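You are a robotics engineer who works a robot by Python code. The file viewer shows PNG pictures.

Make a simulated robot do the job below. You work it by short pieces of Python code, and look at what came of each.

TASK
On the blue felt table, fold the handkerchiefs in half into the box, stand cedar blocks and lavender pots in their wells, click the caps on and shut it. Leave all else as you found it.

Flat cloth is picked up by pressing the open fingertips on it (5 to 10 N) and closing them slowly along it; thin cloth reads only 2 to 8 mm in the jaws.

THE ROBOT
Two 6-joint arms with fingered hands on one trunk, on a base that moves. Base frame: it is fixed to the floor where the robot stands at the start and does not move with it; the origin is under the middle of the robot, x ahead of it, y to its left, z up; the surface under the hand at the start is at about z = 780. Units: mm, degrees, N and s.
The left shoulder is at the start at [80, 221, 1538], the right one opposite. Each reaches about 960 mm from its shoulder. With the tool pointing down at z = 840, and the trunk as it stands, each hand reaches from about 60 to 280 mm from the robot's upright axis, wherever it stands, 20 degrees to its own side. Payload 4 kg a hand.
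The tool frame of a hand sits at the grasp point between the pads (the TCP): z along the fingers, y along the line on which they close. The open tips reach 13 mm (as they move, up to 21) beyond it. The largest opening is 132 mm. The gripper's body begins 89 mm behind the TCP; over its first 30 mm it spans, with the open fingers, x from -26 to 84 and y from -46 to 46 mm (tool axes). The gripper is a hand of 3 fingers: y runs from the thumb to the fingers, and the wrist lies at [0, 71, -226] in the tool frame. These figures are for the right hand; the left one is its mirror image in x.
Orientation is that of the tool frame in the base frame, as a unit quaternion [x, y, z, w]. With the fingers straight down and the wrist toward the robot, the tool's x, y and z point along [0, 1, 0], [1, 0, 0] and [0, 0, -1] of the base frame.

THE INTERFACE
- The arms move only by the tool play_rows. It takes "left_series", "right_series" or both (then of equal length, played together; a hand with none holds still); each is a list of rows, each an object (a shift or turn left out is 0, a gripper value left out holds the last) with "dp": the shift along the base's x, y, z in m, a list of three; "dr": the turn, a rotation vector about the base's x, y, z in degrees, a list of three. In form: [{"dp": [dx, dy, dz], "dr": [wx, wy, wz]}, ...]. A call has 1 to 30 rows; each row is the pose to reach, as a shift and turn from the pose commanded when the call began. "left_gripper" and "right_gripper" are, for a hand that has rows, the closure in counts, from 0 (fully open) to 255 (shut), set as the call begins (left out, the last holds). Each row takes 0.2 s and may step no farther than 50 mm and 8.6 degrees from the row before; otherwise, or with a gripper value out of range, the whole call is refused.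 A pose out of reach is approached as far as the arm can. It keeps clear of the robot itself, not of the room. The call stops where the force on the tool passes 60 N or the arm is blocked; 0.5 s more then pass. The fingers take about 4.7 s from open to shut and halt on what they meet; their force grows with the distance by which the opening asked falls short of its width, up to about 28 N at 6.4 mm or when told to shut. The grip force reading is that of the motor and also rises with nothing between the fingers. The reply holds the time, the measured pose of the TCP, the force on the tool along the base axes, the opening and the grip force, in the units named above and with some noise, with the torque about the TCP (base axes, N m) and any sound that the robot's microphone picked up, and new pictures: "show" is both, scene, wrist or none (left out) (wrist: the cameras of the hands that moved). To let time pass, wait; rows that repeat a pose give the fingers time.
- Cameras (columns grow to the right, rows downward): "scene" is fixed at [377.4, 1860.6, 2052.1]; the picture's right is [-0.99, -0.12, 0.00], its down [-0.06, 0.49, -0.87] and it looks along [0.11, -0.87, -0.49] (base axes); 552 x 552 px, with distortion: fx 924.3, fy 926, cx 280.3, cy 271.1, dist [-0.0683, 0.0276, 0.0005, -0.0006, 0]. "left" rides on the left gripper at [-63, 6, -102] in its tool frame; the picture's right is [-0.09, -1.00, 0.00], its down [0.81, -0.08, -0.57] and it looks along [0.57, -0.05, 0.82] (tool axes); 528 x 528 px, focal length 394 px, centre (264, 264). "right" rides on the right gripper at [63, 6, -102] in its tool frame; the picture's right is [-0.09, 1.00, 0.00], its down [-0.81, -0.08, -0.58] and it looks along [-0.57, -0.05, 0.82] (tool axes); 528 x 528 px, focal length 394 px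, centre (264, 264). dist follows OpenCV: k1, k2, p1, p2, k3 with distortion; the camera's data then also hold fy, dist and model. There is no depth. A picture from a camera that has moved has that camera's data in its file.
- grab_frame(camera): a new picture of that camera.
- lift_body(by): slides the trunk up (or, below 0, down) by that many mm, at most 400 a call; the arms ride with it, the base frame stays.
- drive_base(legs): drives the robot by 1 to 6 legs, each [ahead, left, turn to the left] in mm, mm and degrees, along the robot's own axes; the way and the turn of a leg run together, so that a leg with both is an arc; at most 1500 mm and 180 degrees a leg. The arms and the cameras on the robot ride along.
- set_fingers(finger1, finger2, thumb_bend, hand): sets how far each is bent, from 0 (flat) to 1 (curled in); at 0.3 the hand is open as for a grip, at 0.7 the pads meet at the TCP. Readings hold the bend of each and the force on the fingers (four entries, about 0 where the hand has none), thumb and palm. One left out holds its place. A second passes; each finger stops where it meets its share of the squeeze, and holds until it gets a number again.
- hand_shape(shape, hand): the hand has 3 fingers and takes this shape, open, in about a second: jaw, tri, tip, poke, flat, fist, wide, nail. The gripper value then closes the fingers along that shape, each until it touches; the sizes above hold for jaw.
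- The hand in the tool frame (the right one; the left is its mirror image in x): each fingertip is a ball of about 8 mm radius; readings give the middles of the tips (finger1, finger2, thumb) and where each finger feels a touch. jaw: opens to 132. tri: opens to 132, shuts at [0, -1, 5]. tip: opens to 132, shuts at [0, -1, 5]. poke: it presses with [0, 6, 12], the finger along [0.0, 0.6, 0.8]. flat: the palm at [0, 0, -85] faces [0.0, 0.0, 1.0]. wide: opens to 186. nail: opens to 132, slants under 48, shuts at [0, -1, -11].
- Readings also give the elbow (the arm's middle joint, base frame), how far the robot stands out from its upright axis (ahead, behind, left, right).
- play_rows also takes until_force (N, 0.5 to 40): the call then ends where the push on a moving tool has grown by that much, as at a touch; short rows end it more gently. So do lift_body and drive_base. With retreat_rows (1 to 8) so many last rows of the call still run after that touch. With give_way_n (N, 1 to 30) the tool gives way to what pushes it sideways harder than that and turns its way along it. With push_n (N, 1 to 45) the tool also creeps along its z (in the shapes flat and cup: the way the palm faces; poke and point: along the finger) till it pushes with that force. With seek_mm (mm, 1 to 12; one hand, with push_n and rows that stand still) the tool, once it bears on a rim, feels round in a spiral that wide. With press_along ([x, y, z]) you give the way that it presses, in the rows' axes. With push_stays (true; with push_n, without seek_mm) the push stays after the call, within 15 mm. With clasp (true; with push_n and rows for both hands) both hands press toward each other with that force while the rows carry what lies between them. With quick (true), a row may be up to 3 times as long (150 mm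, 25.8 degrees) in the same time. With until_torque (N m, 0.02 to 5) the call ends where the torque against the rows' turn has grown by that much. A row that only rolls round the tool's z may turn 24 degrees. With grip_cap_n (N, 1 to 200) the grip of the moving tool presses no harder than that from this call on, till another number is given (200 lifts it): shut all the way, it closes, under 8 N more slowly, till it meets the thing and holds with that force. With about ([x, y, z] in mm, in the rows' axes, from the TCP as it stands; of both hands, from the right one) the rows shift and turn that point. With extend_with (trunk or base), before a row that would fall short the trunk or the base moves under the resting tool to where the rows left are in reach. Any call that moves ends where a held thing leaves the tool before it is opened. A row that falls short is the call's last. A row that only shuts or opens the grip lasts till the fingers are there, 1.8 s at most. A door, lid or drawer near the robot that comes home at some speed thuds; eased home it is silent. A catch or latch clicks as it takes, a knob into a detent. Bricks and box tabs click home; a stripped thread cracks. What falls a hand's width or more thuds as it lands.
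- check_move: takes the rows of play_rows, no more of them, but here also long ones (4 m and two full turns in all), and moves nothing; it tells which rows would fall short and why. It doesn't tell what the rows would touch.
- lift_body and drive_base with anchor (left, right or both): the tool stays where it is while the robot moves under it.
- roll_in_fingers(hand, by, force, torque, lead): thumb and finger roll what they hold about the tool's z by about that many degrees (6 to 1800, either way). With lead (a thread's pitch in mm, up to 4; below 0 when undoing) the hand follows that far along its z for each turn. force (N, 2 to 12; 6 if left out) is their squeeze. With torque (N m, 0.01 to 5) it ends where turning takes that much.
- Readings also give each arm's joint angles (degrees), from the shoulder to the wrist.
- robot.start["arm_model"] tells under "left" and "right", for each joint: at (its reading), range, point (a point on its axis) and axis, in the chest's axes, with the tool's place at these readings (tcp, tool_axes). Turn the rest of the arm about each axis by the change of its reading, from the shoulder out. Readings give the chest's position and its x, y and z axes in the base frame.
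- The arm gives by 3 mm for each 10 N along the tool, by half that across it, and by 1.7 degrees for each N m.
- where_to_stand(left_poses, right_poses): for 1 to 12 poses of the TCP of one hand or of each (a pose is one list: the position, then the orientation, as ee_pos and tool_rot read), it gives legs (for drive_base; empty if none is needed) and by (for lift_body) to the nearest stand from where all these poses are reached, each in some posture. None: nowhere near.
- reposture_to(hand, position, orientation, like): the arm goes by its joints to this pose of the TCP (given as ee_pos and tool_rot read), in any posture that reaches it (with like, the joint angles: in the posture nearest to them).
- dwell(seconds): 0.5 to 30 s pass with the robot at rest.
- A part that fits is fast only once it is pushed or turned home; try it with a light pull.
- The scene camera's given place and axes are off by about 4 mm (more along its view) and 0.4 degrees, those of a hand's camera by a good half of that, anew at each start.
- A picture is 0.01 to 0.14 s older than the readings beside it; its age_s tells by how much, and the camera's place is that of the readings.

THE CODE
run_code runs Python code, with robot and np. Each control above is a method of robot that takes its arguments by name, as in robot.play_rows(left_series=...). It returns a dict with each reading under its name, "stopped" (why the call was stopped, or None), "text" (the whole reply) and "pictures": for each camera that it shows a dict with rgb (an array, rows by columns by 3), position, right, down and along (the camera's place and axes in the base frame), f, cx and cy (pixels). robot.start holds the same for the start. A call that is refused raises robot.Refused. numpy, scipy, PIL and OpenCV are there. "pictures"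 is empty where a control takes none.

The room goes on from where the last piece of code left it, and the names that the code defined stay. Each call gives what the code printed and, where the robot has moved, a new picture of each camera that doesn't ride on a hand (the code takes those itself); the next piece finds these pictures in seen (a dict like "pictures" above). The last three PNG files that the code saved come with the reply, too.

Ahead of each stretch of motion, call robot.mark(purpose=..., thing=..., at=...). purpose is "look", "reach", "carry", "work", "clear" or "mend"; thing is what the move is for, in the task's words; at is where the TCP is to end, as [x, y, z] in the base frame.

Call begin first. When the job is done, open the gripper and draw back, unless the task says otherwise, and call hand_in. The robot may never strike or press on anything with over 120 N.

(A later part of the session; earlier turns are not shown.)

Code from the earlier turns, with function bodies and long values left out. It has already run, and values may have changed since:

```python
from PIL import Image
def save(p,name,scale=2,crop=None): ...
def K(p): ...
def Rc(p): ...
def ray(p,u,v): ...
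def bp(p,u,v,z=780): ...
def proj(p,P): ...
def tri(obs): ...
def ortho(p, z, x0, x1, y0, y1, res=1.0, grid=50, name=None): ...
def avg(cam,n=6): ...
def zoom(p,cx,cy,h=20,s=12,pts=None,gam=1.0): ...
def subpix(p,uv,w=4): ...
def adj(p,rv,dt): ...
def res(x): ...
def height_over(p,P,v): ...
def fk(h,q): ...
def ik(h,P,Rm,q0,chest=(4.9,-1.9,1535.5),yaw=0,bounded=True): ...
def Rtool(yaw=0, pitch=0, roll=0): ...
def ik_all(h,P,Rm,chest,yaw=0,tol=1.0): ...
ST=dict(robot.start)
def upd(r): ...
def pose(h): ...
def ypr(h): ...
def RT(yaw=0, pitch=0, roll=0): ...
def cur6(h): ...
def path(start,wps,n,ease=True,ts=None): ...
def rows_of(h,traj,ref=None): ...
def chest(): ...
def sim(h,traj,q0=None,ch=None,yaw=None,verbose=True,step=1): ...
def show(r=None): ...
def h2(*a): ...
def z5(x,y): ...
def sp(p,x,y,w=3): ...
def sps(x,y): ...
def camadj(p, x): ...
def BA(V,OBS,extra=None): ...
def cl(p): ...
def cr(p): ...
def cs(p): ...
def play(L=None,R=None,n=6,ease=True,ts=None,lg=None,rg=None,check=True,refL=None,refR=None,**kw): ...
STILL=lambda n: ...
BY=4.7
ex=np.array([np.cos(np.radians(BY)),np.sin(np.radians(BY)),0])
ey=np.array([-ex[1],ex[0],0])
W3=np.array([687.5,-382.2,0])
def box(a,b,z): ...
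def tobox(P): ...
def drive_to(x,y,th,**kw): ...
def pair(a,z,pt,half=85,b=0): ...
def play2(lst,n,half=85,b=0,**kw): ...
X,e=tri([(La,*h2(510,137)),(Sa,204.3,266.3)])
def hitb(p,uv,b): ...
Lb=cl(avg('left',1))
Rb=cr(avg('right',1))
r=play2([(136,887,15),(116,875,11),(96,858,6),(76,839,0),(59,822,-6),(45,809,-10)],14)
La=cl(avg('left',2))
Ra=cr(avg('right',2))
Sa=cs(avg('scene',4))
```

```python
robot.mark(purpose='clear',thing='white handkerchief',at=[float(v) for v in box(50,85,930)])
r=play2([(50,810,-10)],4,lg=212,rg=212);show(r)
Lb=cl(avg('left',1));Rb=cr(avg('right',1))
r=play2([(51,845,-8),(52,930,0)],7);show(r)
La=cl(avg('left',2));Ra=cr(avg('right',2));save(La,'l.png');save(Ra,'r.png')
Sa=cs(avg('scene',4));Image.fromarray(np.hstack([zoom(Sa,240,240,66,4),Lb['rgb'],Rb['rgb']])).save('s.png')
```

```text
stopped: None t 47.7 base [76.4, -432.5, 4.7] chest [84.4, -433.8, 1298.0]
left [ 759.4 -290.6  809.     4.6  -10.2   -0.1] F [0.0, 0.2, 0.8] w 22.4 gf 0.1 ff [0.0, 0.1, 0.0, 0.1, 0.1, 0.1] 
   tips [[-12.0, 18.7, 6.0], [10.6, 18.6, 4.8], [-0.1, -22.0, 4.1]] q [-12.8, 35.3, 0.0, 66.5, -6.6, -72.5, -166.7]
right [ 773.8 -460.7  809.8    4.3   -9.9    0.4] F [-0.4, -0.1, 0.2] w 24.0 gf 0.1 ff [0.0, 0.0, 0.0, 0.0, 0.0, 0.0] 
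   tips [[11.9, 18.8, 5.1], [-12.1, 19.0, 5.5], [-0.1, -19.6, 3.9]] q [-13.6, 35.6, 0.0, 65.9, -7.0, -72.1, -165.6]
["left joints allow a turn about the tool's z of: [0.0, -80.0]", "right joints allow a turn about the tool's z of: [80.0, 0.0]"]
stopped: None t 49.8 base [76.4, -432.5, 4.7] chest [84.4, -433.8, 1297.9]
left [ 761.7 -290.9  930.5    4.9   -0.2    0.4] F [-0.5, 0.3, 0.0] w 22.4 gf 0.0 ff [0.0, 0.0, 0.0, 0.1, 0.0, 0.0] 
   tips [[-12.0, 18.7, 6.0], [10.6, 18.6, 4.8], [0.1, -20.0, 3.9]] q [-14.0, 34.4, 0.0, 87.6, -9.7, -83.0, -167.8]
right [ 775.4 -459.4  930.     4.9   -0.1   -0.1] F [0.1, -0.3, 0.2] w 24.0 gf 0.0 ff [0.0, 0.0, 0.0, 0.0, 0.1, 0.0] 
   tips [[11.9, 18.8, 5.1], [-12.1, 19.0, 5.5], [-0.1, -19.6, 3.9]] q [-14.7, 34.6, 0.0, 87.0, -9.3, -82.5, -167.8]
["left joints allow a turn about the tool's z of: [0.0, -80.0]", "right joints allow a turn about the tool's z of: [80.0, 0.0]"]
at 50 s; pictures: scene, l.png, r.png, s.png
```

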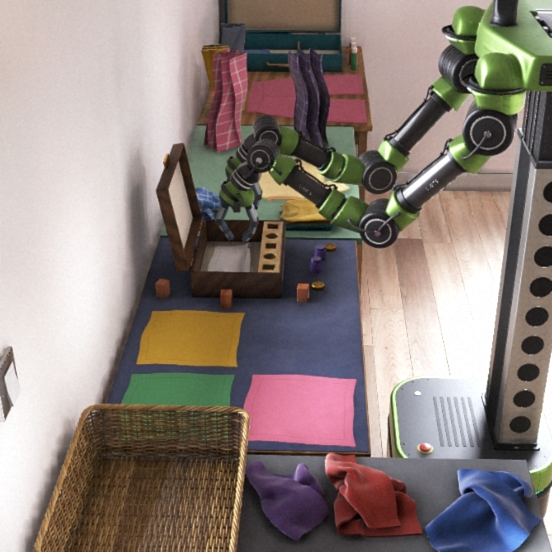

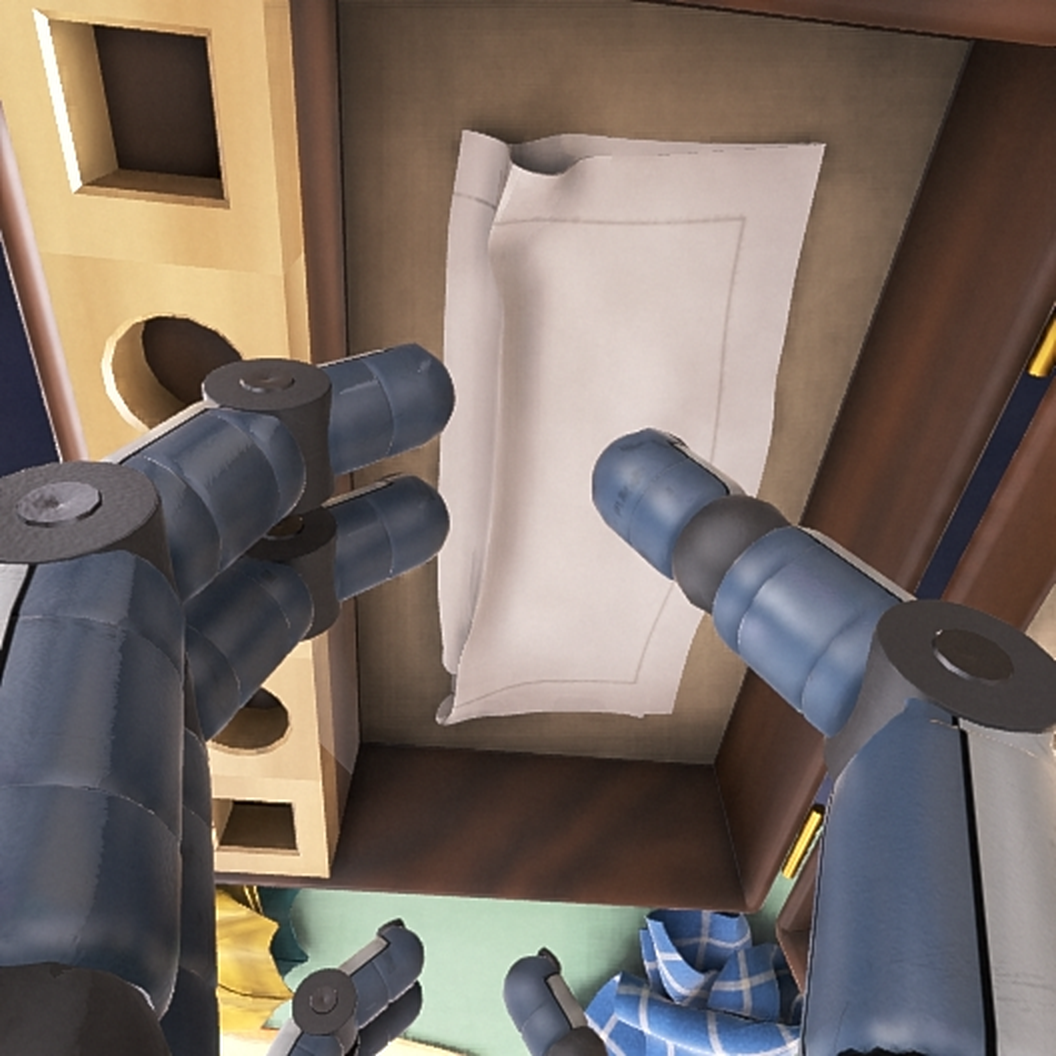

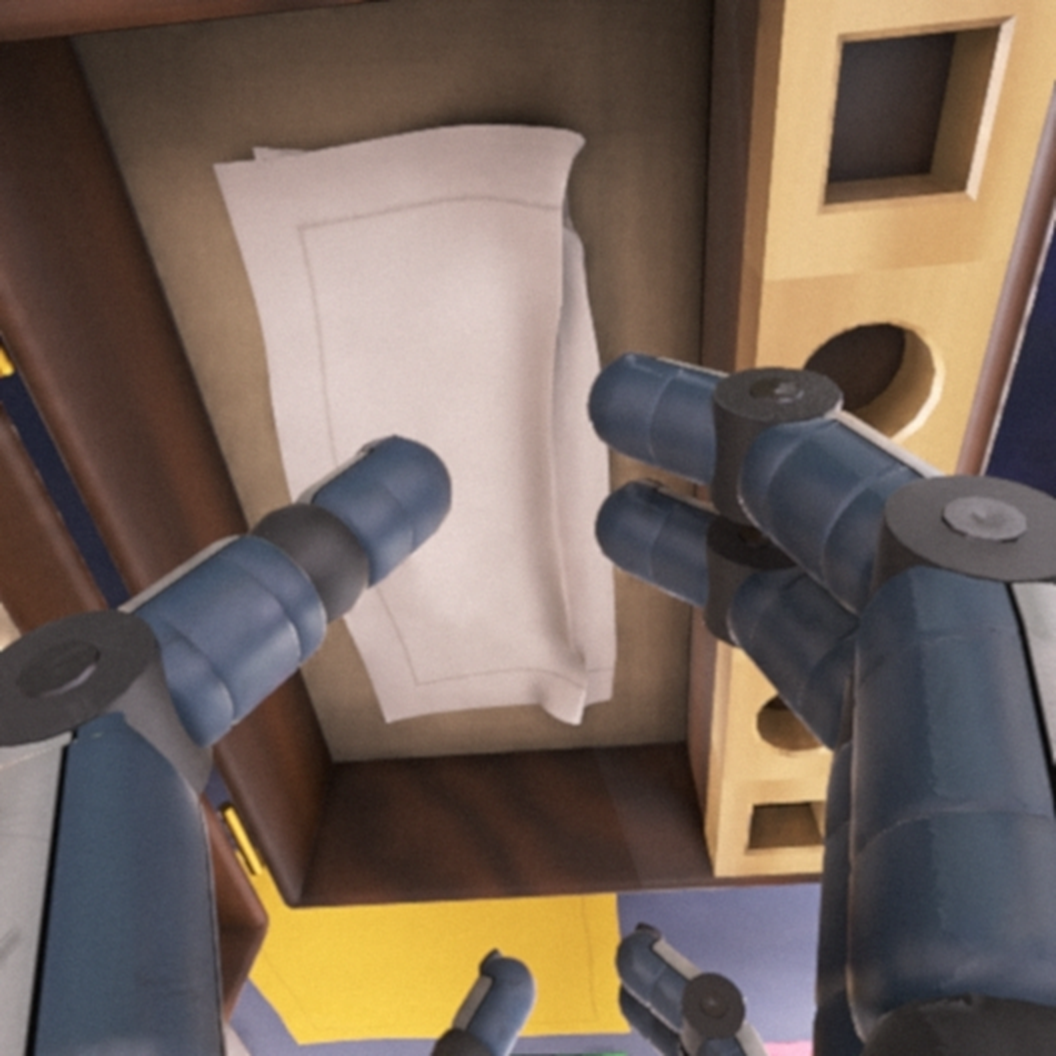

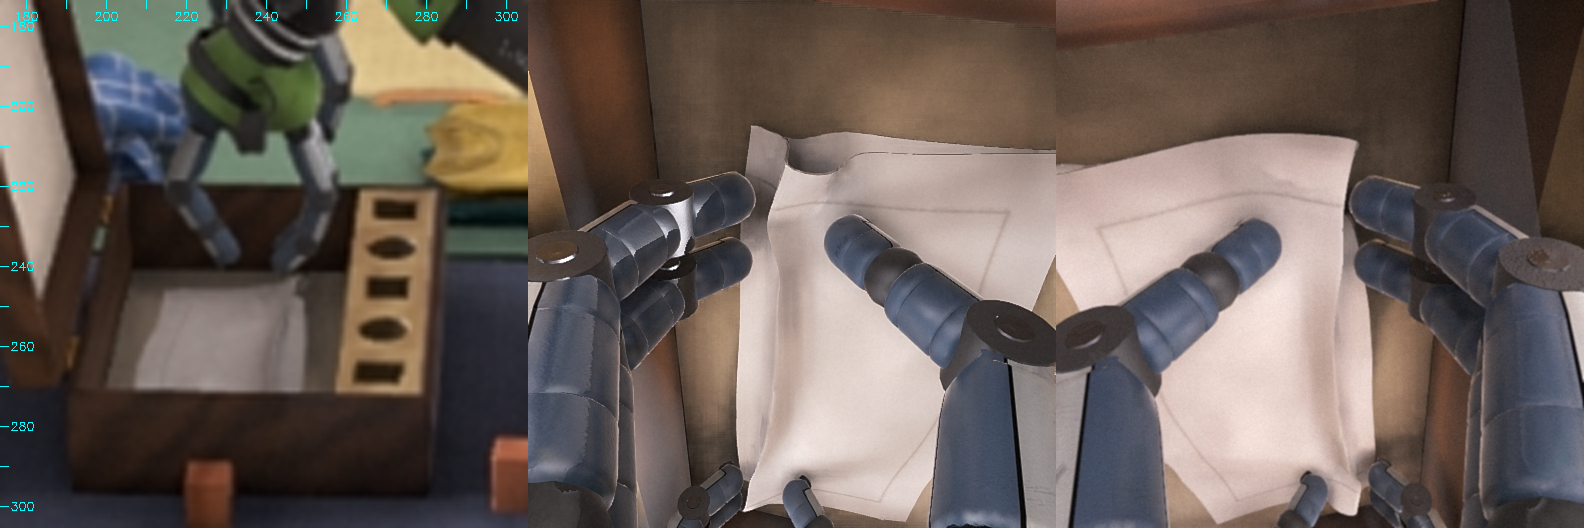

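```python
for n,a,b in [('left open corner',(826,143),(388,722)),('left fold end',(462,130),(611,697)),('left pleat',(512,160),(581,722)),('right open corner',(672,713),(216,164)),('right under corner',(643,717),(255,148)),('right fold end',(447,723),(583,137))]:
    X,e=tri([(La,*h2(*a)),(Ra,*h2(*b))]);print(n,tobox(X),e)
def orthobox(p,z,a0=-70,a1=180,b0=-165,b1=165,res=0.4,grid=20):
    Rz=np.array([ex,ey,[0,0,1]]);q=dict(p)
    q['position']=tobox(p['position'])
    for k in('right','down','along'): q[k]=Rz@np.array(p[k])
    return ortho(q,z,a0,a1,b0,b1,res,grid)
Image.fromarray(np.vstack([orthobox(La,788,0),orthobox(Ra,788,0)])).save('s.png')
```

```text
left open corner [134.1 122.2 788.4] [array([-0.9, -0.2]), array([-0.5,  0.2])]
left fold end [ 32.2 115.1 788.1] [array([-0.5, -0.1]), array([-0.3,  0. ])]
left pleat [ 46.5 111.6 804.4] [array([-1. , -0.1]), array([-0.6,  0. ])]
right open corner [ 139.  -113.3  785.9] [array([-0.6, -0.2]), array([-0.9,  0.1])]
right under corner [ 126.3 -116.5  786.6] [array([-0.5, -0.1]), array([-0.8,  0.1])]
right fold end [  36.3 -113.2  801. ] [array([-3.1, -0. ]), array([-5. ,  0.5])]
at 50 s; pictures: s.png
```

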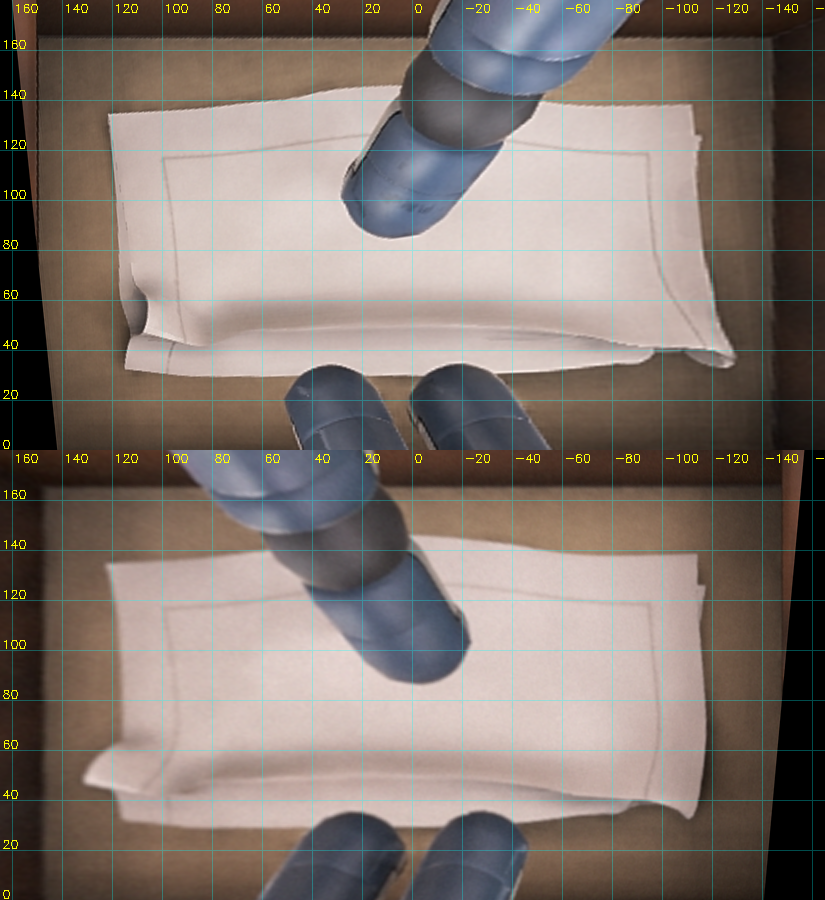

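```python
robot.mark(purpose='reach',thing='yellow handkerchief',at=[831.5,64,795])
r=drive_to(90,-81,4.7);show(r)
La=cl(avg('left',2));Ra=cr(avg('right',2))
Image.fromarray(np.vstack([ortho(La,778,680,1000,-180,150,0.5,20),ortho(Ra,778,680,1000,-180,150,0.5,20)])).save('s.png')
```

```text
stopped: None t 52.2 base [93.9, -83.4, 5.0] chest [97.7, -86.4, 1298.0]
left [773.7  63.2 930.8   5.5  -0.2   0.3] F [0.4, 0.8, 0.6] w 22.4 gf 0.1 ff [0.1, 0.0, 0.0, 0.1, 0.0, 0.0] 
   tips [[-12.0, 18.7, 6.0], [10.6, 18.6, 4.8], [0.1, -20.0, 3.9]] q [-13.9, 34.3, 0.0, 87.6, -9.4, -83.0, -167.8]
right [ 788.8 -105.2  930.     5.4   -0.2    0. ] F [-0.2, 0.7, -0.4] w 24.0 gf 0.0 ff [0.0, 0.0, 0.0, 0.0, 0.0, 0.1] 
   tips [[11.9, 18.8, 5.1], [-12.1, 19.0, 5.5], [-0.1, -19.6, 3.9]] q [-14.7, 34.6, 0.0, 87.0, -9.3, -82.6, -167.8]
[]
at 52 s; pictures: scene, s.png
```

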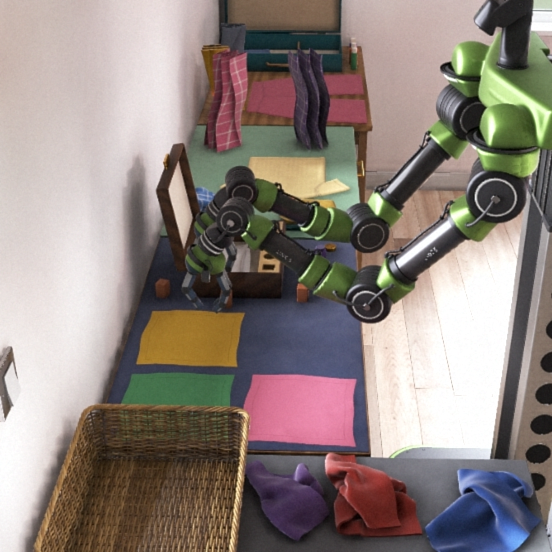

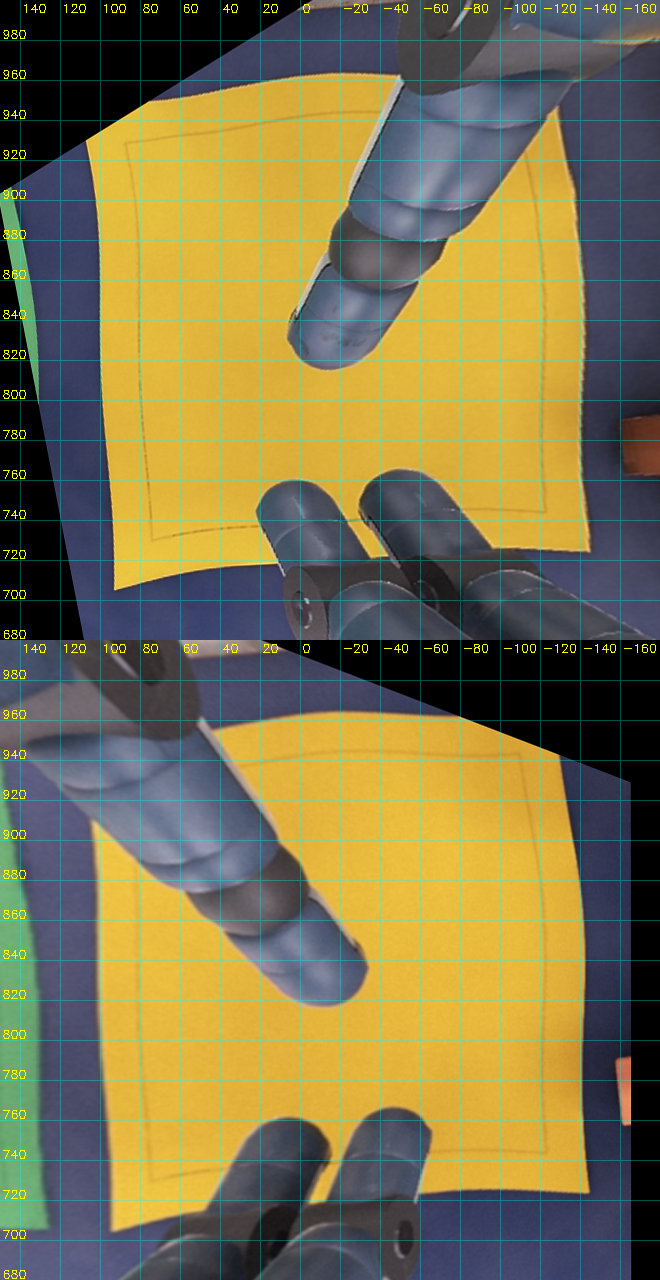

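```python
def press_pinch(thing):
    robot.mark(purpose='work',thing=thing,at=[float(v) for v in pose('left')[0]])
    r=upd(robot.play_rows(left_series=STILL(3),right_series=STILL(3),push_n=8))
    for it in range(2):
        off={}
        for h in('left','right'):
            F=np.array(r[h+'_ft_force']);T=np.array(r[h+'_ft_torque']);off[h]=-(T@ey)/max(F[2],3)*1000
        print('press',r['left_ft_force'],r['right_ft_force'],off,r['left_ee_pos'],r['right_ee_pos'],r['left_ft_torque'],r['right_ft_torque'])
        if max(abs(v) for v in off.values())<17 and min(r['left_ft_force'][2],r['right_ft_force'][2])>5: break
        d={h:float(np.clip(-off[h]*0.025,-0.7,0.7)) for h in off}
        r=upd(robot.play_rows(left_series=[dict(dr=list(ey*d['left']))]*3,right_series=[dict(dr=list(ey*d['right']))]*3,push_n=8))
    r=upd(robot.play_rows(left_series=STILL(7),right_series=STILL(7),push_n=8,left_gripper=255,right_gripper=255));show(r)
    return r
def look(c=(260,300),h=70,s=7):
    global La,Ra,Sa
    La=cl(avg('left',2));Ra=cr(avg('right',2));save(La,'l.png');save(Ra,'r.png')
    Sa=cs(avg('scene',4));Image.fromarray(zoom(Sa,*c,h,s)).save('s.png')
r=play([(826,64,850,4.5,0,0),(831,64,797,4.5,-0.4,0)],[(839,-106,850,4.5,0,0),(844,-106,797,4.5,-0.4,0)],8,lg=193,rg=193);show(r)
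r=press_pinch('yellow handkerchief')
look((200,310))
```

```text
stopped: None t 54.3 base [93.9, -83.1, 5.0] chest [98.1, -83.8, 1298.0]
left [831.2  65.8 797.1   4.8  -0.3  -0.2] F [-0.2, 0.9, -0.1] w 31.6 gf 0.0 ff [0.1, 0.0, 0.0, 0.1, 0.0, 0.1] 
   tips [[-12.8, 23.5, 5.5], [11.8, 23.6, 5.4], [0.2, -24.8, 3.5]] q [-12.8, 39.1, 0.0, 56.4, -9.4, -56.6, -165.0]
right [ 844.2 -103.7  797.3    4.5   -0.3   -0.2] F [0.2, 0.0, 0.4] w 33.5 gf 0.1 ff [0.1, 0.0, 0.1, 0.0, 0.1, 0.1] 
   tips [[12.1, 24.3, 4.5], [-12.3, 24.3, 5.3], [-0.1, -25.0, 3.7]] q [-13.0, 38.8, 0.0, 56.9, -10.5, -57.0, -163.9]
["left joints allow a turn about the tool's z of: [0.0, -60.0]", "right joints allow a turn about the tool's z of: [60.0, 0.0]"]
press [0.1, 2.4, 7.9] [-1.4, -1.1, 9.1] {'left': np.float64(-20.271849891722887), 'right': np.float64(-13.322555669314857)} [831.5, 65.8, 794.8] [844.5, -103.5, 795.0] [-0.13, 0.15, -0.01] [-0.02, 0.12, 0.01]
press [-1.3, 2.0, 8.0] [-0.8, -0.6, 7.9] {'left': np.float64(2.6107357069045745), 'right': np.float64(-10.818567917664025)} [832.1, 65.8, 794.8] [844.2, -103.6, 794.9] [-0.11, -0.03, 0.01] [-0.07, 0.08, 0.0]
stopped: None t 60.7 base [93.9, -83.1, 5.0] chest [95.4, -83.8, 1298.0]
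left [831.4  65.6 792.1   4.6  -0.6  -0.2] F [-2.1, 1.0, 7.7] w 7.3 gf 28.2 ff [0.0, 0.1, 0.0, 0.0, 0.0, 0.0] 
   tips [[-11.9, 1.0, 1.0], [12.0, -1.1, 3.3], [-0.1, -10.9, -0.1]] q [-12.7, 39.9, 0.0, 53.9, -9.4, -55.3, -164.9]
right [ 844.6 -103.3  793.7    4.5   -0.6    0.2] F [-0.6, 0.9, 9.2] w 0.5 gf 27.9 ff [0.0, 0.0, 0.0, 0.0, 0.0, 0.0] 
   tips [[12.2, 8.9, 1.2], [-11.7, 6.9, 3.6], [-0.4, -3.8, 2.5]] q [-12.8, 39.5, 0.0, 54.8, -10.0, -56.0, -163.9]
['left_mean force: [-1.86, 0.44, 6.69]', 'right_mean force: [-0.24, 0.69, 7.53]', "left joints allow a turn about the tool's z of: [0.0, -60.0]", "right joints allow a turn about the tool's z of: [60.0, 0.0]"]
at 61 s; pictures: scene, l.png, r.png, s.png
```

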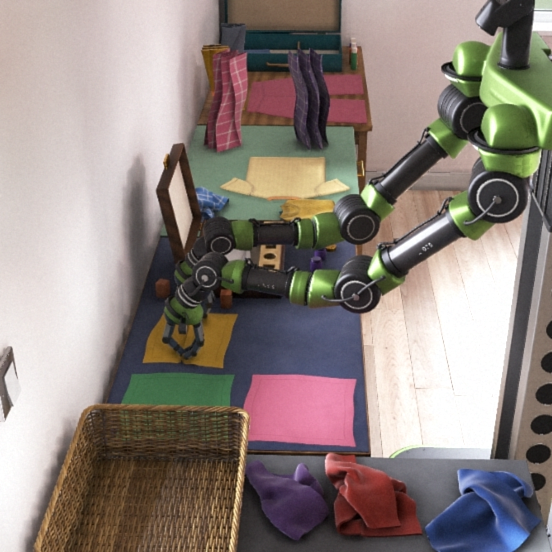

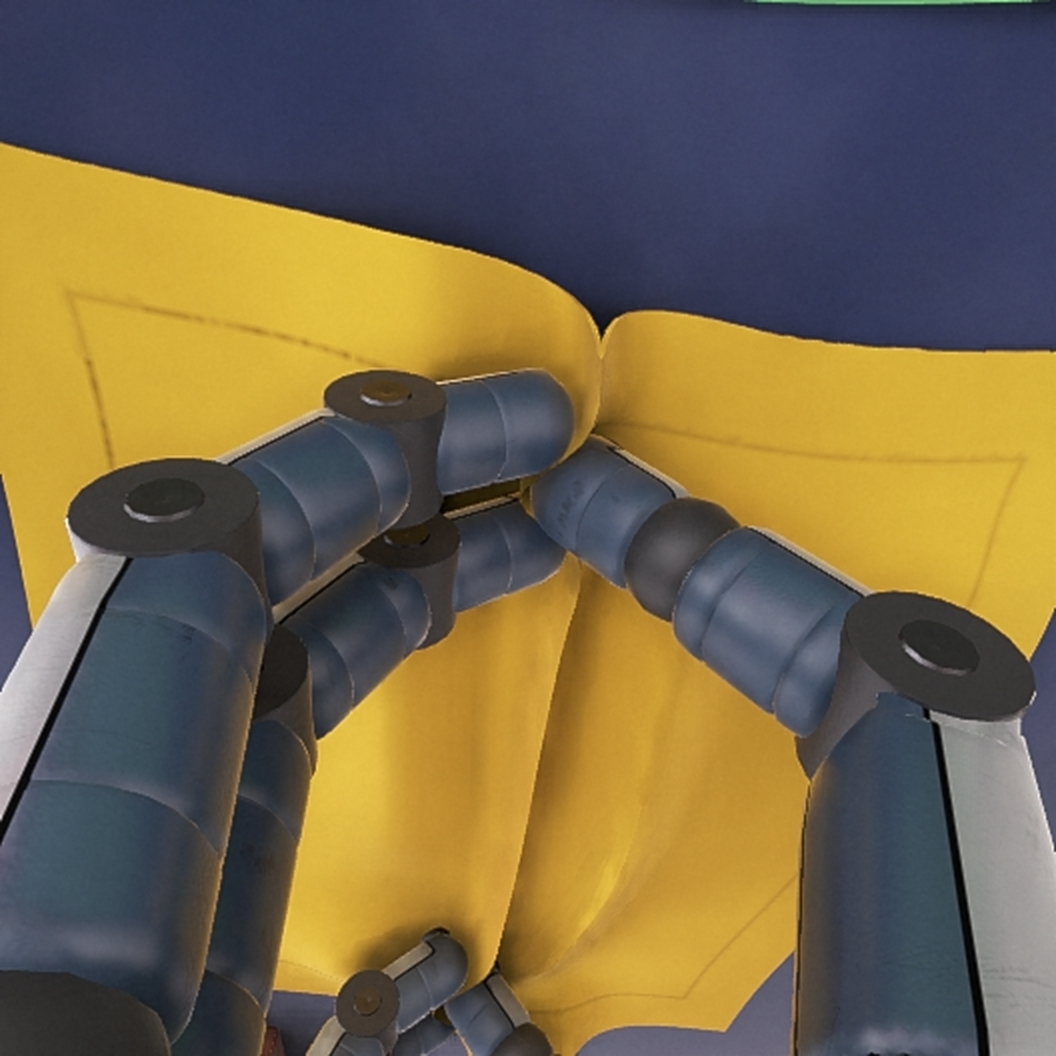

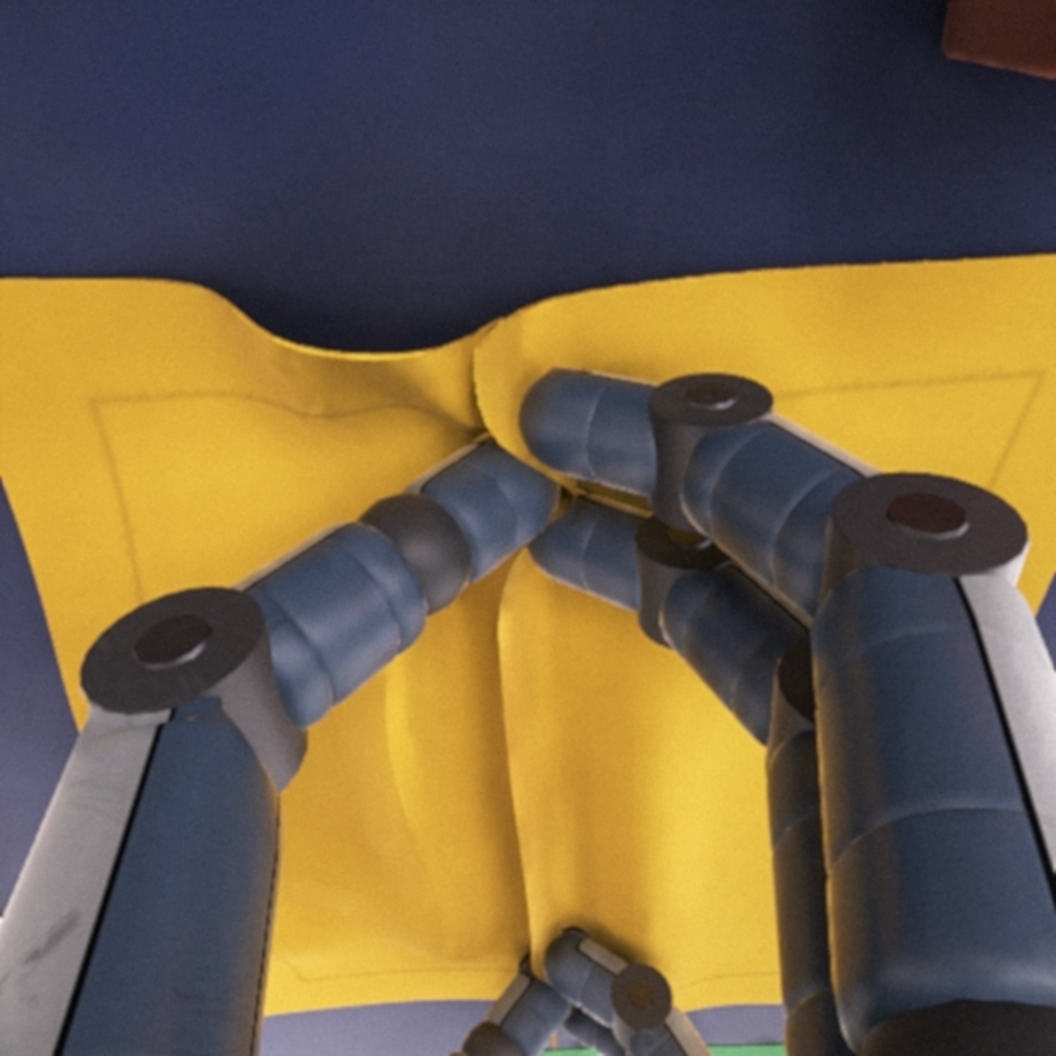

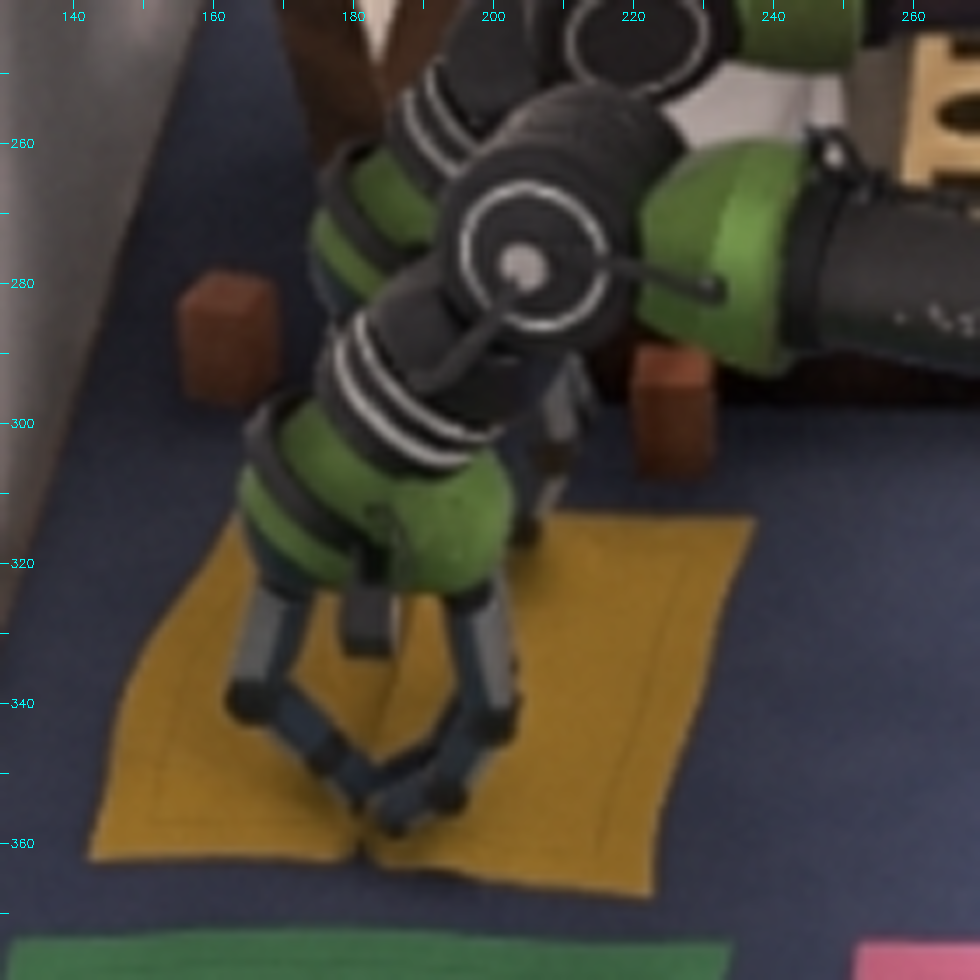

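```python
robot.mark(purpose='carry',thing='yellow handkerchief',at=[790,61,988])
r=play([(828,65,860,4.7,0,0),(788,61,988,4.7,8,0)],[(841,-104,860,4.7,0,0),(802,-108,988,4.7,8,0)],10);show(r)
look((210,280))
```

```text
stopped: None t 63.7 base [93.9, -83.1, 5.0] chest [97.6, -83.8, 1298.0]
left [787.4  61.2 983.7   4.6   7.7  -0.1] F [-0.2, -0.2, -0.9] w 6.2 gf 28.6 ff [0.1, 0.0, 0.0, 0.0, 0.0, 0.1] 
   tips [[-11.9, 1.0, 1.0], [11.9, -2.2, 2.5], [0.3, -9.4, 1.1]] q [-14.6, 35.3, 0.0, 93.7, -10.6, -82.2, -168.8]
right [ 800.9 -108.1  982.4    4.8    8.    -0.2] F [-0.1, 1.3, -0.6] w 0.0 gf 28.1 ff [0.0, 0.0, 0.0, 0.0, 0.0, 0.0] 
   tips [[10.5, 7.9, 1.7], [-11.9, 7.6, 4.9], [-0.4, -3.8, 2.5]] q [-14.8, 34.9, 0.0, 94.1, -11.3, -82.1, -168.4]
["left joints allow a turn about the tool's z of: [0.0, -80.0]", "right joints allow a turn about the tool's z of: [80.0, 0.0]"]
at 64 s; pictures: scene, l.png, r.png, s.png
```

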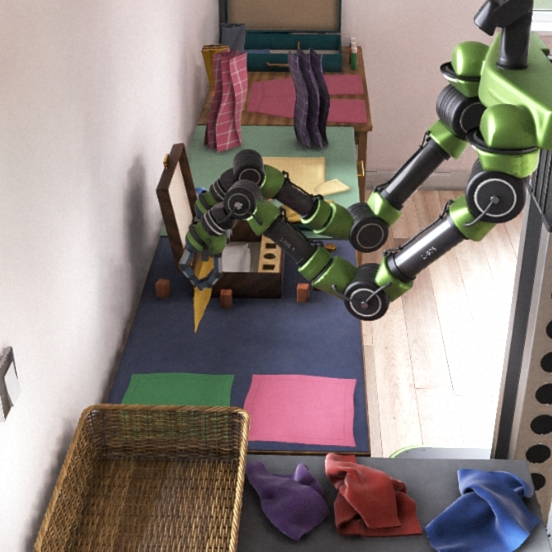

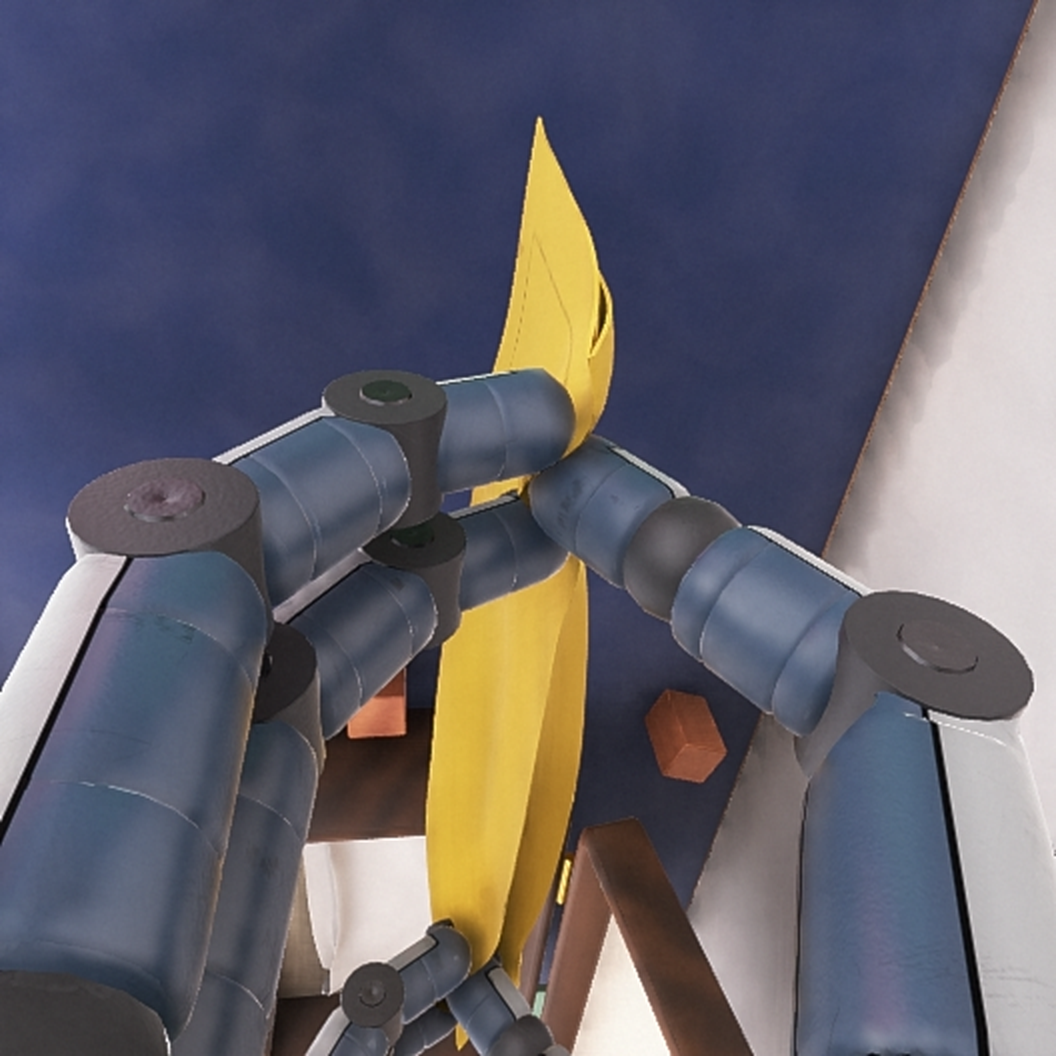

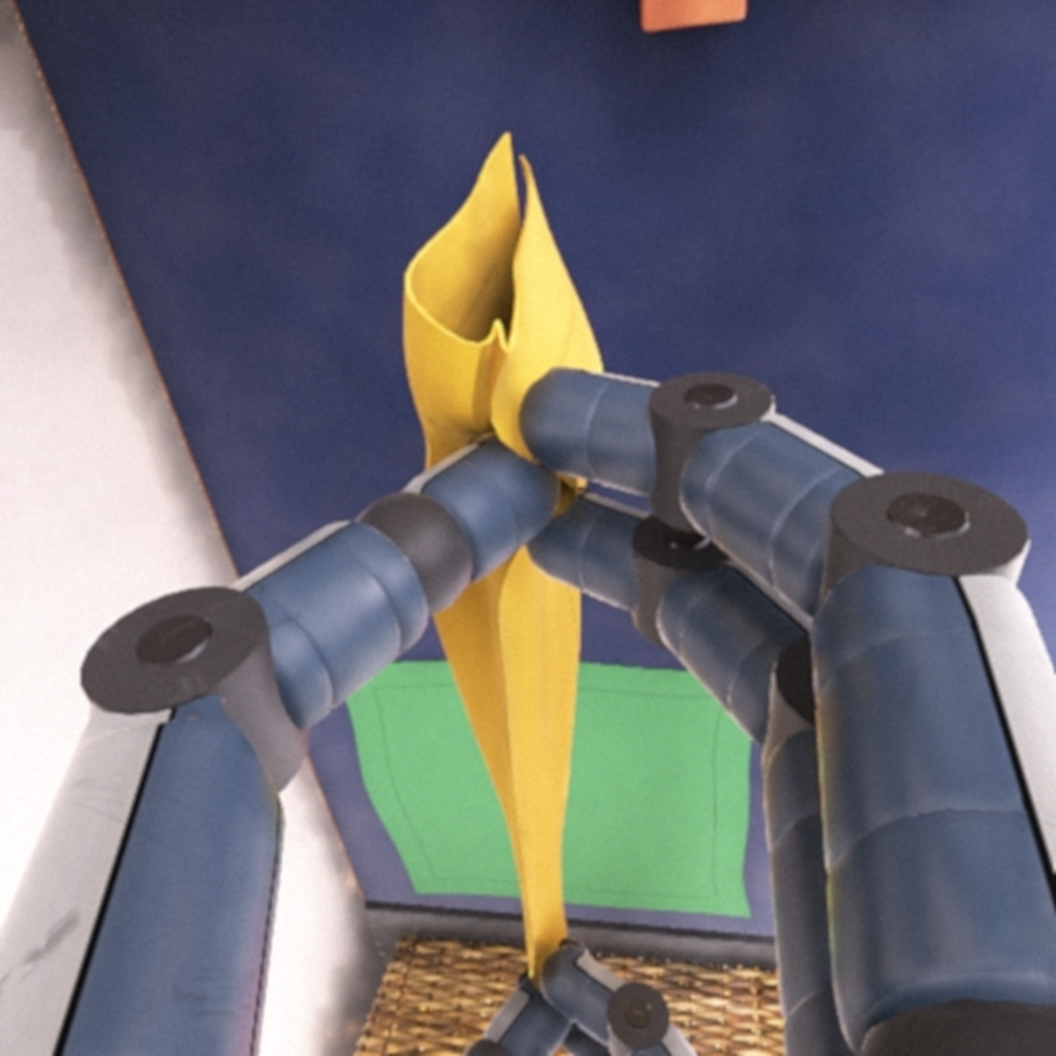

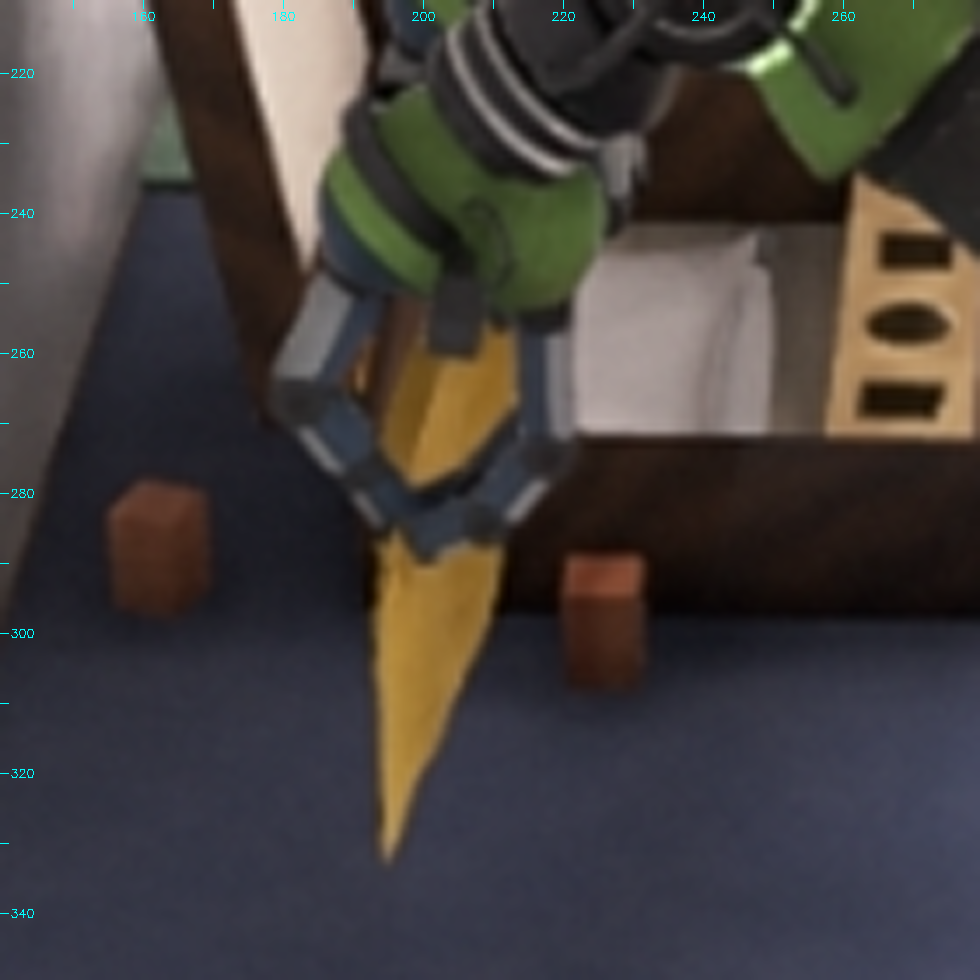

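```python
Lblk=La;Sblk=Sa
X,e=tri([(La,*h2(540,117)),(Sa,195,333)]);print('corner',X,e)
r=drive_to(80,-432,4.7);show(r)
r=play2([(100,975,14),(128,935,18)],6,b=-2);show(r)
look((230,220))
```

```text
corner [800.6 100.3 869.1] [array([-1.7, -0.1]), array([-0.4, -0.1])]
stopped: None t 66.5 base [81.6, -437.3, 4.8] chest [84.8, -431.5, 1297.9]
left [ 774.8 -287.6  983.2    4.6    7.6   -0.1] F [0.6, -0.9, 0.7] w 6.2 gf 28.4 ff [0.0, 0.0, 0.0, 0.0, 0.0, 0.0] 
   tips [[-11.9, 1.0, 1.0], [11.9, -2.2, 2.5], [0.3, -9.4, 1.1]] q [-14.6, 35.3, 0.0, 93.6, -10.6, -82.2, -168.8]
right [ 788.5 -458.   982.6    4.8    7.9   -0.3] F [0.2, 1.8, 0.2] w 0.0 gf 28.0 ff [0.0, 0.1, 0.1, 0.0, 0.0, 0.2] 
   tips [[10.5, 7.9, 1.7], [-11.9, 7.6, 4.9], [-0.4, -3.8, 2.5]] q [-14.6, 35.0, 0.0, 94.1, -11.2, -82.1, -168.5]
[]
stopped: None t 68.8 base [81.6, -437.6, 4.9] chest [84.9, -433.7, 1298.0]
left [ 837.7 -288.3  935.7    4.5   18.1   -0.1] F [0.4, -1.0, 0.1] w 6.2 gf 27.9 ff [0.0, 0.0, 0.0, 0.1, 0.0, 0.0] 
   tips [[-11.9, 1.0, 1.0], [11.9, -2.2, 2.5], [0.3, -9.4, 1.1]] q [-14.4, 34.1, 0.0, 82.9, -13.7, -60.2, -165.7]
right [ 851.8 -457.3  935.     4.7   18.     0.3] F [-0.8, 1.3, 0.4] w 0.0 gf 27.8 ff [0.0, 0.0, 0.1, 0.0, 0.0, 0.0] 
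   tips [[10.5, 7.9, 1.7], [-11.9, 7.6, 4.9], [-0.4, -3.8, 2.5]] q [-13.5, 33.7, 0.0, 83.5, -13.2, -60.4, -165.9]
["left joints allow a turn about the tool's z of: [0.0, -130.0]", "right joints allow a turn about the tool's z of: [120.0, 0.0]"]
at 69 s; pictures: scene, l.png, r.png, s.png
```

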